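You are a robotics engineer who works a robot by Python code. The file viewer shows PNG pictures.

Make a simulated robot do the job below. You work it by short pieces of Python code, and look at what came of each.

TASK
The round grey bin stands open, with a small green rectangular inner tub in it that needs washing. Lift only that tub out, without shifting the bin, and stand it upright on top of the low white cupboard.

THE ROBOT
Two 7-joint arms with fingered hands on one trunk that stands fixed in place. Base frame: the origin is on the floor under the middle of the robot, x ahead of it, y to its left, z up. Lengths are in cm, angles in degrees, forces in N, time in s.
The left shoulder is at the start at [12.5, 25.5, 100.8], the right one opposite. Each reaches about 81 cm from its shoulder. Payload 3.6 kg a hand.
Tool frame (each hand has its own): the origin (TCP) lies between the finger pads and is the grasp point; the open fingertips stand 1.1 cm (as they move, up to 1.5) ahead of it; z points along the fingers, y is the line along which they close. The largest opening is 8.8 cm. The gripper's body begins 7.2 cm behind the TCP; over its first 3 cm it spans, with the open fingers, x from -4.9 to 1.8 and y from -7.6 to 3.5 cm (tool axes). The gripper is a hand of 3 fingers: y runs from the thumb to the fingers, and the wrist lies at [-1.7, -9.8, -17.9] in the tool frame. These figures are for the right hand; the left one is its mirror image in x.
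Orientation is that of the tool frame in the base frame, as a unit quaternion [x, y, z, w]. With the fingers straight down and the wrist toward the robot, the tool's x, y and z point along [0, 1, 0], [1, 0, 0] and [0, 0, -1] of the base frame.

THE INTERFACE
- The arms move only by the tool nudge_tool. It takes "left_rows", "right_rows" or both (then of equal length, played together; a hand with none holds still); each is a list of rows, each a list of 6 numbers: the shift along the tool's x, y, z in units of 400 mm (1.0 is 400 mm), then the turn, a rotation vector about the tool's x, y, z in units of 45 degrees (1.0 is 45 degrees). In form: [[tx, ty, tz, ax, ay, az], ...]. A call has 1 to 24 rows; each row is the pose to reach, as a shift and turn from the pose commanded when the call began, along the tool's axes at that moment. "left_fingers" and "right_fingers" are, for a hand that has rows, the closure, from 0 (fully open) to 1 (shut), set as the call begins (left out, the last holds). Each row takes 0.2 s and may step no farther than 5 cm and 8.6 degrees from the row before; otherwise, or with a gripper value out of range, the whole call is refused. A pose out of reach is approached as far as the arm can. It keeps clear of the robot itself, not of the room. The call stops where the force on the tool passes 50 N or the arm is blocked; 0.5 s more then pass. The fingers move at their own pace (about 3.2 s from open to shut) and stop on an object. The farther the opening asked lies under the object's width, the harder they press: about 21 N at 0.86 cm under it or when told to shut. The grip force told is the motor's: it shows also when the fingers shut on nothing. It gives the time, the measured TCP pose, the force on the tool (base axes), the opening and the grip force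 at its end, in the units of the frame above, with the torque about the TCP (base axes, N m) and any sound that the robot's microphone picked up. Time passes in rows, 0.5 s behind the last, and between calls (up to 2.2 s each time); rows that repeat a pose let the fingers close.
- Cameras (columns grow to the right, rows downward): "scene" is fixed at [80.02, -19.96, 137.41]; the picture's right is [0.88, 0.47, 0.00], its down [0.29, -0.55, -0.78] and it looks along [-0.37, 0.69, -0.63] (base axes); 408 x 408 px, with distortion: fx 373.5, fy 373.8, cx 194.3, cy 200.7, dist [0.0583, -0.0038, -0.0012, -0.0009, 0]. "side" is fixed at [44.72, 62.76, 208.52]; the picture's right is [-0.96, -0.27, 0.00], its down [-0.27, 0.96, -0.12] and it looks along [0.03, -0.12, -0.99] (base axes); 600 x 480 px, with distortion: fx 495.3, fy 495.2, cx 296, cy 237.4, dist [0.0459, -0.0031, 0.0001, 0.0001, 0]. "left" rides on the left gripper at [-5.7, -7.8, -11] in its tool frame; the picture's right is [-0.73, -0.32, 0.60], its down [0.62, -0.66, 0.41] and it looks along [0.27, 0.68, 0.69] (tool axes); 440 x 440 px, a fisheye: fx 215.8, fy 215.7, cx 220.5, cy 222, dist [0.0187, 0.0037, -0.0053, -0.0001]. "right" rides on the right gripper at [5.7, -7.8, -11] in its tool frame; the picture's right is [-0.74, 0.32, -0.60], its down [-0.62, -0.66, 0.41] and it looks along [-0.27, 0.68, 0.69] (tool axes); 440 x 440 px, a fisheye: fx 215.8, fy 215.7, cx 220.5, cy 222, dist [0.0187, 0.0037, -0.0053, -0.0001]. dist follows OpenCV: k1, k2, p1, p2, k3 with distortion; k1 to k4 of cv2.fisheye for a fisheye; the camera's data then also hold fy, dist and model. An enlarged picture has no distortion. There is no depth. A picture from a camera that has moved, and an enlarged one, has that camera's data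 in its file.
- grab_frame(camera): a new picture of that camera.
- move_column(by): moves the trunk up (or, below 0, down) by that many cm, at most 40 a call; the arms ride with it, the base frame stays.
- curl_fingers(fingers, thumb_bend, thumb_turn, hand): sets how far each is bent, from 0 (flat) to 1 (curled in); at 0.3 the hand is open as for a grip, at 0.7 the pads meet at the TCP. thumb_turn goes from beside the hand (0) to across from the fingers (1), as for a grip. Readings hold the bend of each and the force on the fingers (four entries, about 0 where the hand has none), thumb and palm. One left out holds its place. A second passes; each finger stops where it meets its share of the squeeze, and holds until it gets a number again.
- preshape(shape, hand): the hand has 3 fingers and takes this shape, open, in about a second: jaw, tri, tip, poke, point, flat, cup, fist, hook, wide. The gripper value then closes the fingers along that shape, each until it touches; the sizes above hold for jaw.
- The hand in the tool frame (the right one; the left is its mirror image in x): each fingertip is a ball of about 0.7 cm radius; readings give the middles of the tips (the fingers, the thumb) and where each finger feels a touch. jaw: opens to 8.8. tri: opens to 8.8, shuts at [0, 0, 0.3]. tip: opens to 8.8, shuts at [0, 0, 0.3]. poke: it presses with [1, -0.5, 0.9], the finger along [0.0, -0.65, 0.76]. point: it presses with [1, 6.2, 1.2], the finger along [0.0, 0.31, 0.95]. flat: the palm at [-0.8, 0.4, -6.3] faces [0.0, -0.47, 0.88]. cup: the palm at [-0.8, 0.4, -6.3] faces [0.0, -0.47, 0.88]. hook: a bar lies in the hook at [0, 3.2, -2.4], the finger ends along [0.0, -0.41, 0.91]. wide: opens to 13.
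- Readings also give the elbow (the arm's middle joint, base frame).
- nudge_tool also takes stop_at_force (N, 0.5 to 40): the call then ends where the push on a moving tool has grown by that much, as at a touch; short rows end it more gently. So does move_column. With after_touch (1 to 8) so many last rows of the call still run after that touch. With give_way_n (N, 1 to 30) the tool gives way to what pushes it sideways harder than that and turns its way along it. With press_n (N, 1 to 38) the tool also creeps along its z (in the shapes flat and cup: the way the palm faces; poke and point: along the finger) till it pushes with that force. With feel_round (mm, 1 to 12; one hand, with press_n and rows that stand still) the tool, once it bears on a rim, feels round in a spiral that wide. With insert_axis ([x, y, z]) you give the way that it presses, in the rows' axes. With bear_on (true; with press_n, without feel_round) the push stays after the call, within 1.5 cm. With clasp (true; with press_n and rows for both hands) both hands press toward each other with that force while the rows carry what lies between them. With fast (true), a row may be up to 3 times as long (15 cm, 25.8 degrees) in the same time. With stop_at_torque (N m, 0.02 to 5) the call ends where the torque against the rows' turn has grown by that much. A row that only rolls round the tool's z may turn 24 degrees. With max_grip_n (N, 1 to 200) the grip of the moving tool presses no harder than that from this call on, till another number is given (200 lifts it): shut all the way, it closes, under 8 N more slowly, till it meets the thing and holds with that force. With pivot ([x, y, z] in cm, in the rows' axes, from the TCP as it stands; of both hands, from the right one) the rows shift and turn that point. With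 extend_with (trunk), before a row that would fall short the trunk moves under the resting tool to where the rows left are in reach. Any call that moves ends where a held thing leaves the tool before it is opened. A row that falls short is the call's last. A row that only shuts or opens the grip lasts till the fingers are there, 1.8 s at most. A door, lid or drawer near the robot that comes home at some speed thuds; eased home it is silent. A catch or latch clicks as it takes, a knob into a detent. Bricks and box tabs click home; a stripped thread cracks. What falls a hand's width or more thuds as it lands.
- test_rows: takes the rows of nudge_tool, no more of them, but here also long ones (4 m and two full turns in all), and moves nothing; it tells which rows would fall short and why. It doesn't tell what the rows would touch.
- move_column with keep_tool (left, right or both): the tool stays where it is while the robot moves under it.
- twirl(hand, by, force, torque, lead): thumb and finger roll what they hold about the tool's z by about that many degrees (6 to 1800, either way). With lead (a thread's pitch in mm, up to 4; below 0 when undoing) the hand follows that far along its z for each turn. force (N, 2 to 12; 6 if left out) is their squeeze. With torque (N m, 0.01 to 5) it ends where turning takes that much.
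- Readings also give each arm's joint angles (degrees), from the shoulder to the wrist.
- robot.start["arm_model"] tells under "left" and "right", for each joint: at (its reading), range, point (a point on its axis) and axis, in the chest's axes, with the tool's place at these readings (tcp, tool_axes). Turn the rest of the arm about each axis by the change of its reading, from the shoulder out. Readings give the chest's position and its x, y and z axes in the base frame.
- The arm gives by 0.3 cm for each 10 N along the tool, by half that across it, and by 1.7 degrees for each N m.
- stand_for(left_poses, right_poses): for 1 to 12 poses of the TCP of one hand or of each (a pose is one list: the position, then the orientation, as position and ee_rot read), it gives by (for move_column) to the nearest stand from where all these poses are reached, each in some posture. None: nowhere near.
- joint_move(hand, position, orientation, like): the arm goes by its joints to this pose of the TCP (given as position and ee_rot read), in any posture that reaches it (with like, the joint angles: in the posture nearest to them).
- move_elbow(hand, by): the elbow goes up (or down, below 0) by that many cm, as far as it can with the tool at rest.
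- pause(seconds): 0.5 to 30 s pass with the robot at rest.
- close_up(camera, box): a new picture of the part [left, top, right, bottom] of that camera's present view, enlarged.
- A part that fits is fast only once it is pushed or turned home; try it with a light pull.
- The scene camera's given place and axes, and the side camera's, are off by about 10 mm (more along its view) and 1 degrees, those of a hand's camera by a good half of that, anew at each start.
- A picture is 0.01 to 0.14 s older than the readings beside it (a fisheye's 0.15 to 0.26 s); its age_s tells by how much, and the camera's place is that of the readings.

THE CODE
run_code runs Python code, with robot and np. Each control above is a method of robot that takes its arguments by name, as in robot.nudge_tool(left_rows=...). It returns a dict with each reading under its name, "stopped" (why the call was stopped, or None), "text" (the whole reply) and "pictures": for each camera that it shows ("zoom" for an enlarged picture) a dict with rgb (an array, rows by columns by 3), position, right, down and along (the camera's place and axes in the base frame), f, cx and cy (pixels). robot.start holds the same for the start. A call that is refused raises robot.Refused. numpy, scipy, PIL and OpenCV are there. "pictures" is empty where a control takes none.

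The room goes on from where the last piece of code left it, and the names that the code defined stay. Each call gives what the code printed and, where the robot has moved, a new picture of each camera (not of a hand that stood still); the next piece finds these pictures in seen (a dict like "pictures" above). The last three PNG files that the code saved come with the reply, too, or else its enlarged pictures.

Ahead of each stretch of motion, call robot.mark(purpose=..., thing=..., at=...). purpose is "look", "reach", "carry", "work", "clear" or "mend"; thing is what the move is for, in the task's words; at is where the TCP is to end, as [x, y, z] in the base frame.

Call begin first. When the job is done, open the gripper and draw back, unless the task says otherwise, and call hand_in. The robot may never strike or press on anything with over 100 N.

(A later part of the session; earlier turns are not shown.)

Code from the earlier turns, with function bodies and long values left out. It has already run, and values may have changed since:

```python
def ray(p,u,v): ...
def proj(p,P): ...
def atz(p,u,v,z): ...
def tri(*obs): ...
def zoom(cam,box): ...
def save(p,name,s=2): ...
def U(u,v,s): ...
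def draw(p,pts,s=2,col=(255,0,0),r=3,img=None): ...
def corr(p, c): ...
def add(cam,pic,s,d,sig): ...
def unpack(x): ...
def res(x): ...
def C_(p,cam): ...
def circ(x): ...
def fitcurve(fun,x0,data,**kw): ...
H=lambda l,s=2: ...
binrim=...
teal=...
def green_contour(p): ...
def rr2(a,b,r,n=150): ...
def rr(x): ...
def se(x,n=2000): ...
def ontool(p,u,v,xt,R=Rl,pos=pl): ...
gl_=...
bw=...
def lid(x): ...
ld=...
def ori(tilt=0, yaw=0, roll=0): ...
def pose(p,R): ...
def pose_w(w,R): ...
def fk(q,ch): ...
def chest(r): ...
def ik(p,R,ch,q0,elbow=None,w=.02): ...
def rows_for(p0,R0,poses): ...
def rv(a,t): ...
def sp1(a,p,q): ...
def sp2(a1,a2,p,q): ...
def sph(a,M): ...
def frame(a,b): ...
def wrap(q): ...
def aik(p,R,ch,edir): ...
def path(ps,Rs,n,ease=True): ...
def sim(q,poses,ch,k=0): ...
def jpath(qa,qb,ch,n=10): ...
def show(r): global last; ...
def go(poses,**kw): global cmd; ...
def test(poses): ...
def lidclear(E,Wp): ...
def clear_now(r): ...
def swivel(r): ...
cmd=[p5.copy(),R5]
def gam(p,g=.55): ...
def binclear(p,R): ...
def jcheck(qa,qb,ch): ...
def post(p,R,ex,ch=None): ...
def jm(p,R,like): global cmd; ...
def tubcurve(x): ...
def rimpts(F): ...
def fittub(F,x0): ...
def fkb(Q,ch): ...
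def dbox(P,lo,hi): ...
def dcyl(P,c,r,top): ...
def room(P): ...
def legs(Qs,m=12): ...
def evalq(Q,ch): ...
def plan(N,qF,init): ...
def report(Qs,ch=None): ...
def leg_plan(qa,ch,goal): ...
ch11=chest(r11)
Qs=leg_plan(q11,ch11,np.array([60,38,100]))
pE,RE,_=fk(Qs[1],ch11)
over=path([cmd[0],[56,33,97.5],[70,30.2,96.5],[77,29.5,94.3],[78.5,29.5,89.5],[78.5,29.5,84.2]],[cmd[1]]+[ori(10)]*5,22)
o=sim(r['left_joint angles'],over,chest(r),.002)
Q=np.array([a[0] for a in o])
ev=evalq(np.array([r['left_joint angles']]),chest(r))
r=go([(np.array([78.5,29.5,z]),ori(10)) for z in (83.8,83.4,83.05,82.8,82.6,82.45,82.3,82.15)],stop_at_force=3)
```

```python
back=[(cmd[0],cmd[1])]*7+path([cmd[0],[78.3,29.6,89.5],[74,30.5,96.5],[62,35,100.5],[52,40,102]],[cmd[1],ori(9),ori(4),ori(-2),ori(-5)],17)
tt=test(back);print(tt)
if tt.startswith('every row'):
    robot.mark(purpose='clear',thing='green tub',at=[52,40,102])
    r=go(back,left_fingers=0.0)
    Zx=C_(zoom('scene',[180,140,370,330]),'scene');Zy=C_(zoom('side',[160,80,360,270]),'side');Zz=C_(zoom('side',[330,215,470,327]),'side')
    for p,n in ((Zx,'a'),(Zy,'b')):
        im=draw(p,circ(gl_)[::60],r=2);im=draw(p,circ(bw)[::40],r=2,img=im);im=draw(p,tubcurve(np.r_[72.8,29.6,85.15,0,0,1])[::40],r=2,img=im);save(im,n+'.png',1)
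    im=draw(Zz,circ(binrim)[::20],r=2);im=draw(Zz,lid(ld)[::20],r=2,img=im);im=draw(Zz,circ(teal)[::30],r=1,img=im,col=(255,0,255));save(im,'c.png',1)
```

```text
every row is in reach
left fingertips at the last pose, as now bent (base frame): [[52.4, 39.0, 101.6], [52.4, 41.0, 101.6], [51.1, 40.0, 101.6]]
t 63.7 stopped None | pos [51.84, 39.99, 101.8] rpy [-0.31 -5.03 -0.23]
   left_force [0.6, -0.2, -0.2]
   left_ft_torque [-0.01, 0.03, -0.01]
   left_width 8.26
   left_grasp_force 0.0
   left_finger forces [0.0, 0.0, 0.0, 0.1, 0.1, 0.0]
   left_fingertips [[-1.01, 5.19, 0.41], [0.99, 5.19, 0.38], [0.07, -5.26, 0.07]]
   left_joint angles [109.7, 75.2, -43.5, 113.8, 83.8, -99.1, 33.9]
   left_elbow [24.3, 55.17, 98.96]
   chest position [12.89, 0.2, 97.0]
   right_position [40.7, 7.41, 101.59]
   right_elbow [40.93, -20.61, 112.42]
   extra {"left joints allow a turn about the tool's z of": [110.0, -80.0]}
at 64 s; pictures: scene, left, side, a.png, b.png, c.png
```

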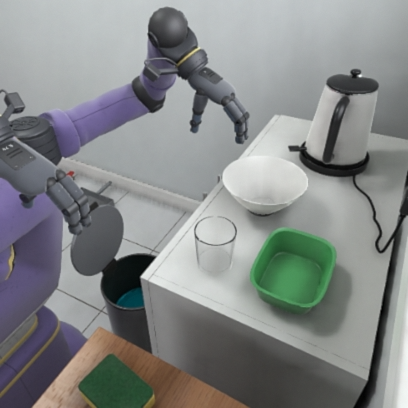

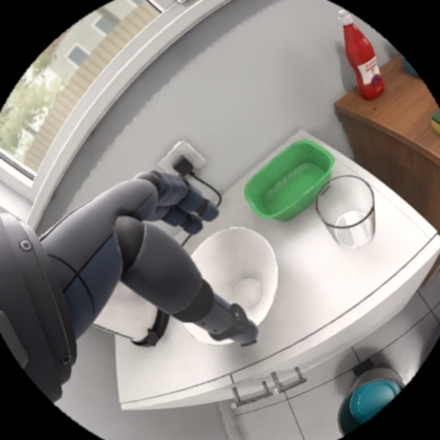

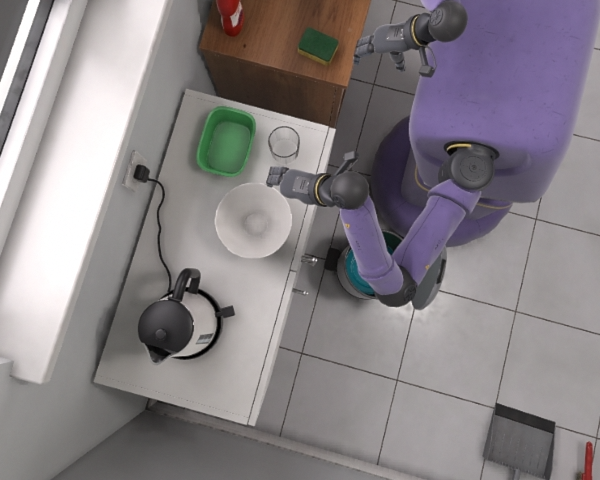

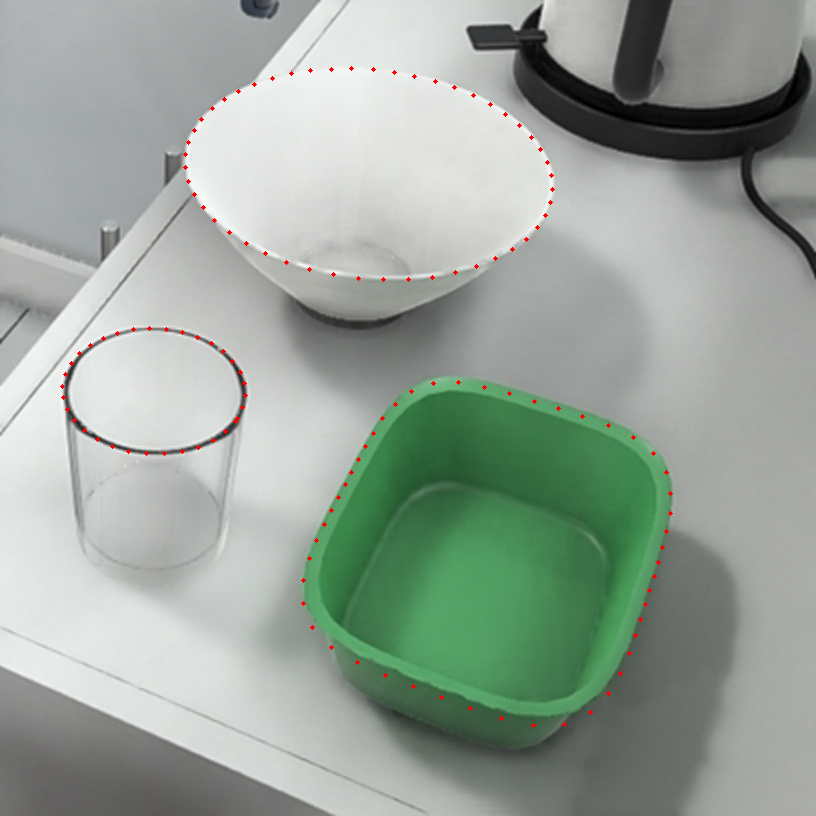

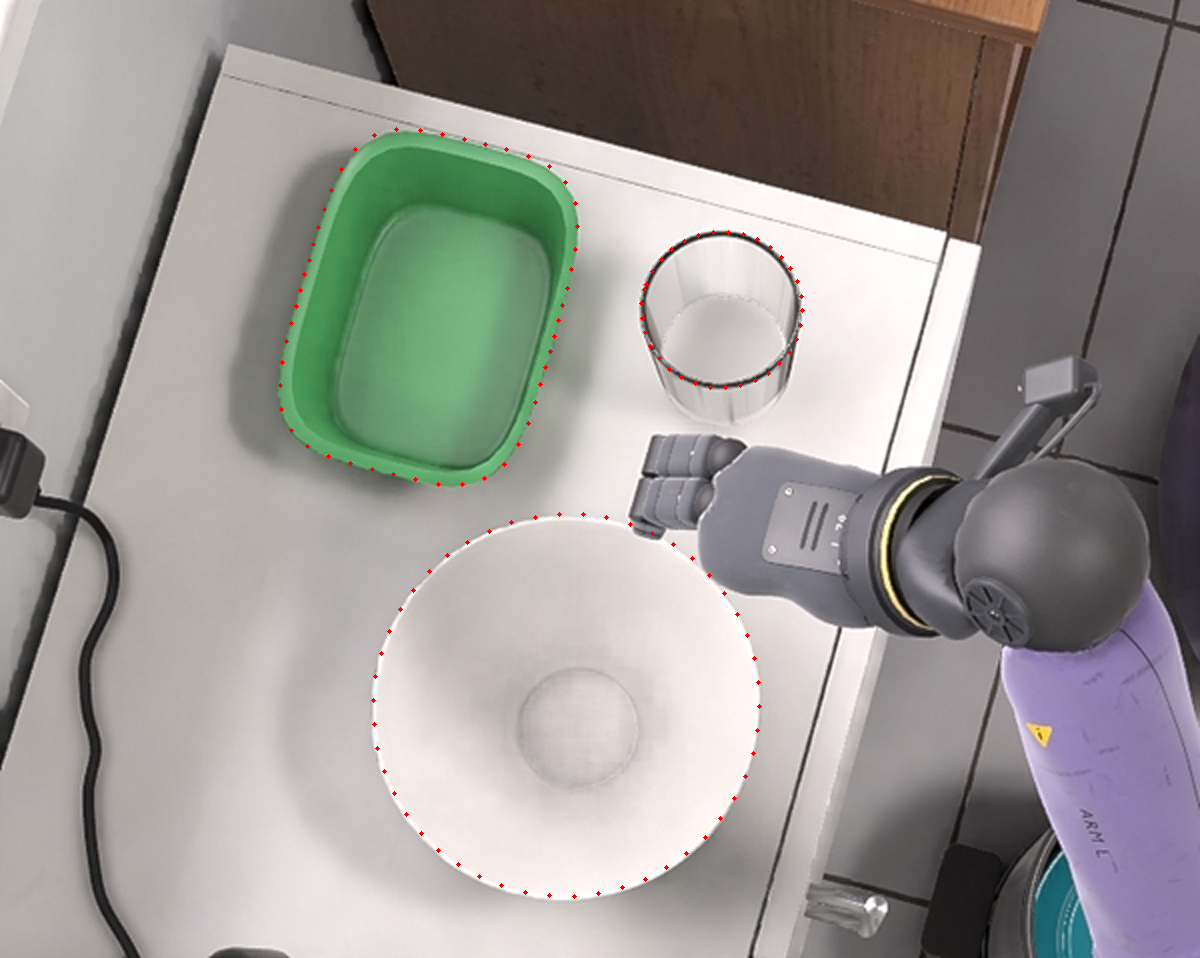

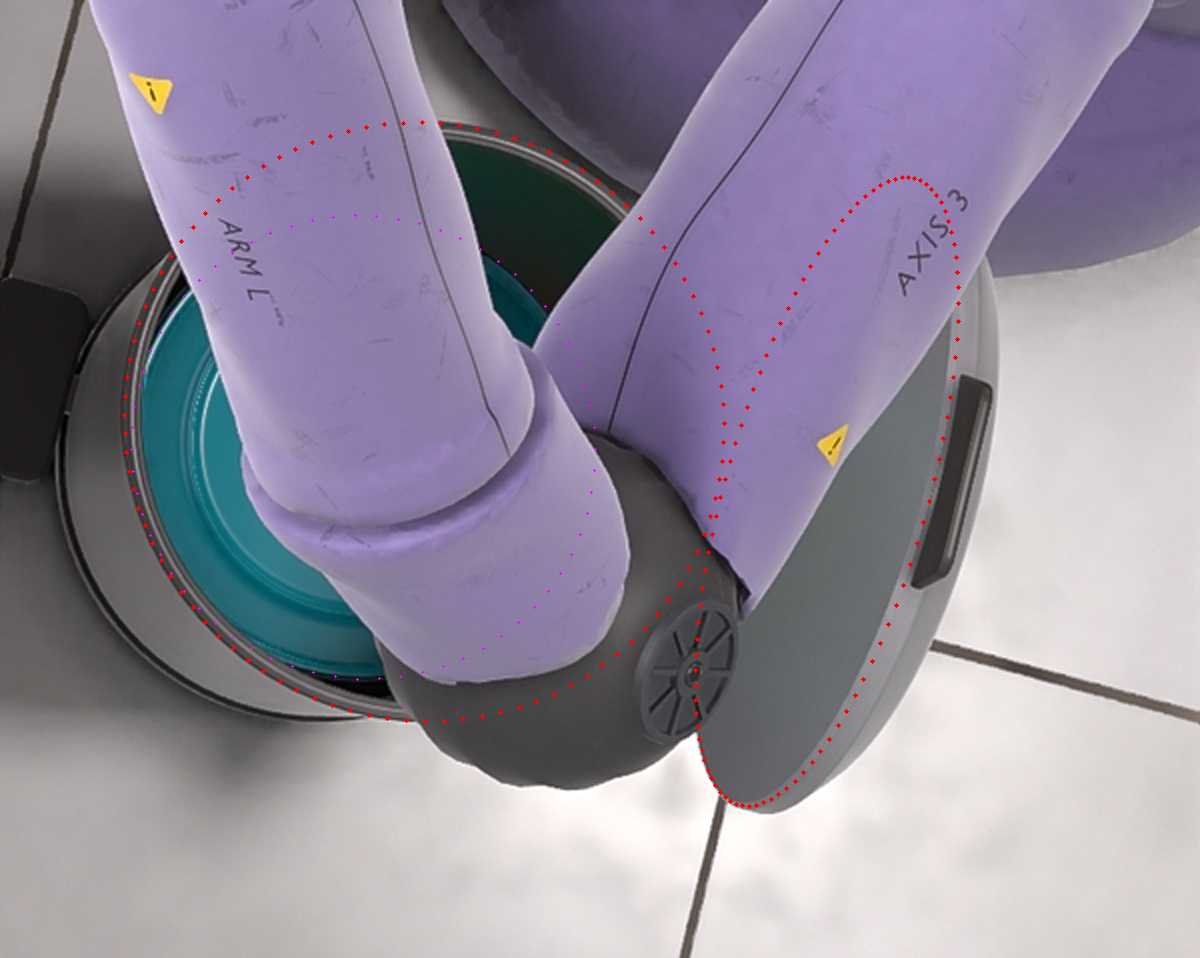

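Request:
hand_in()

```text
Handed in.
```

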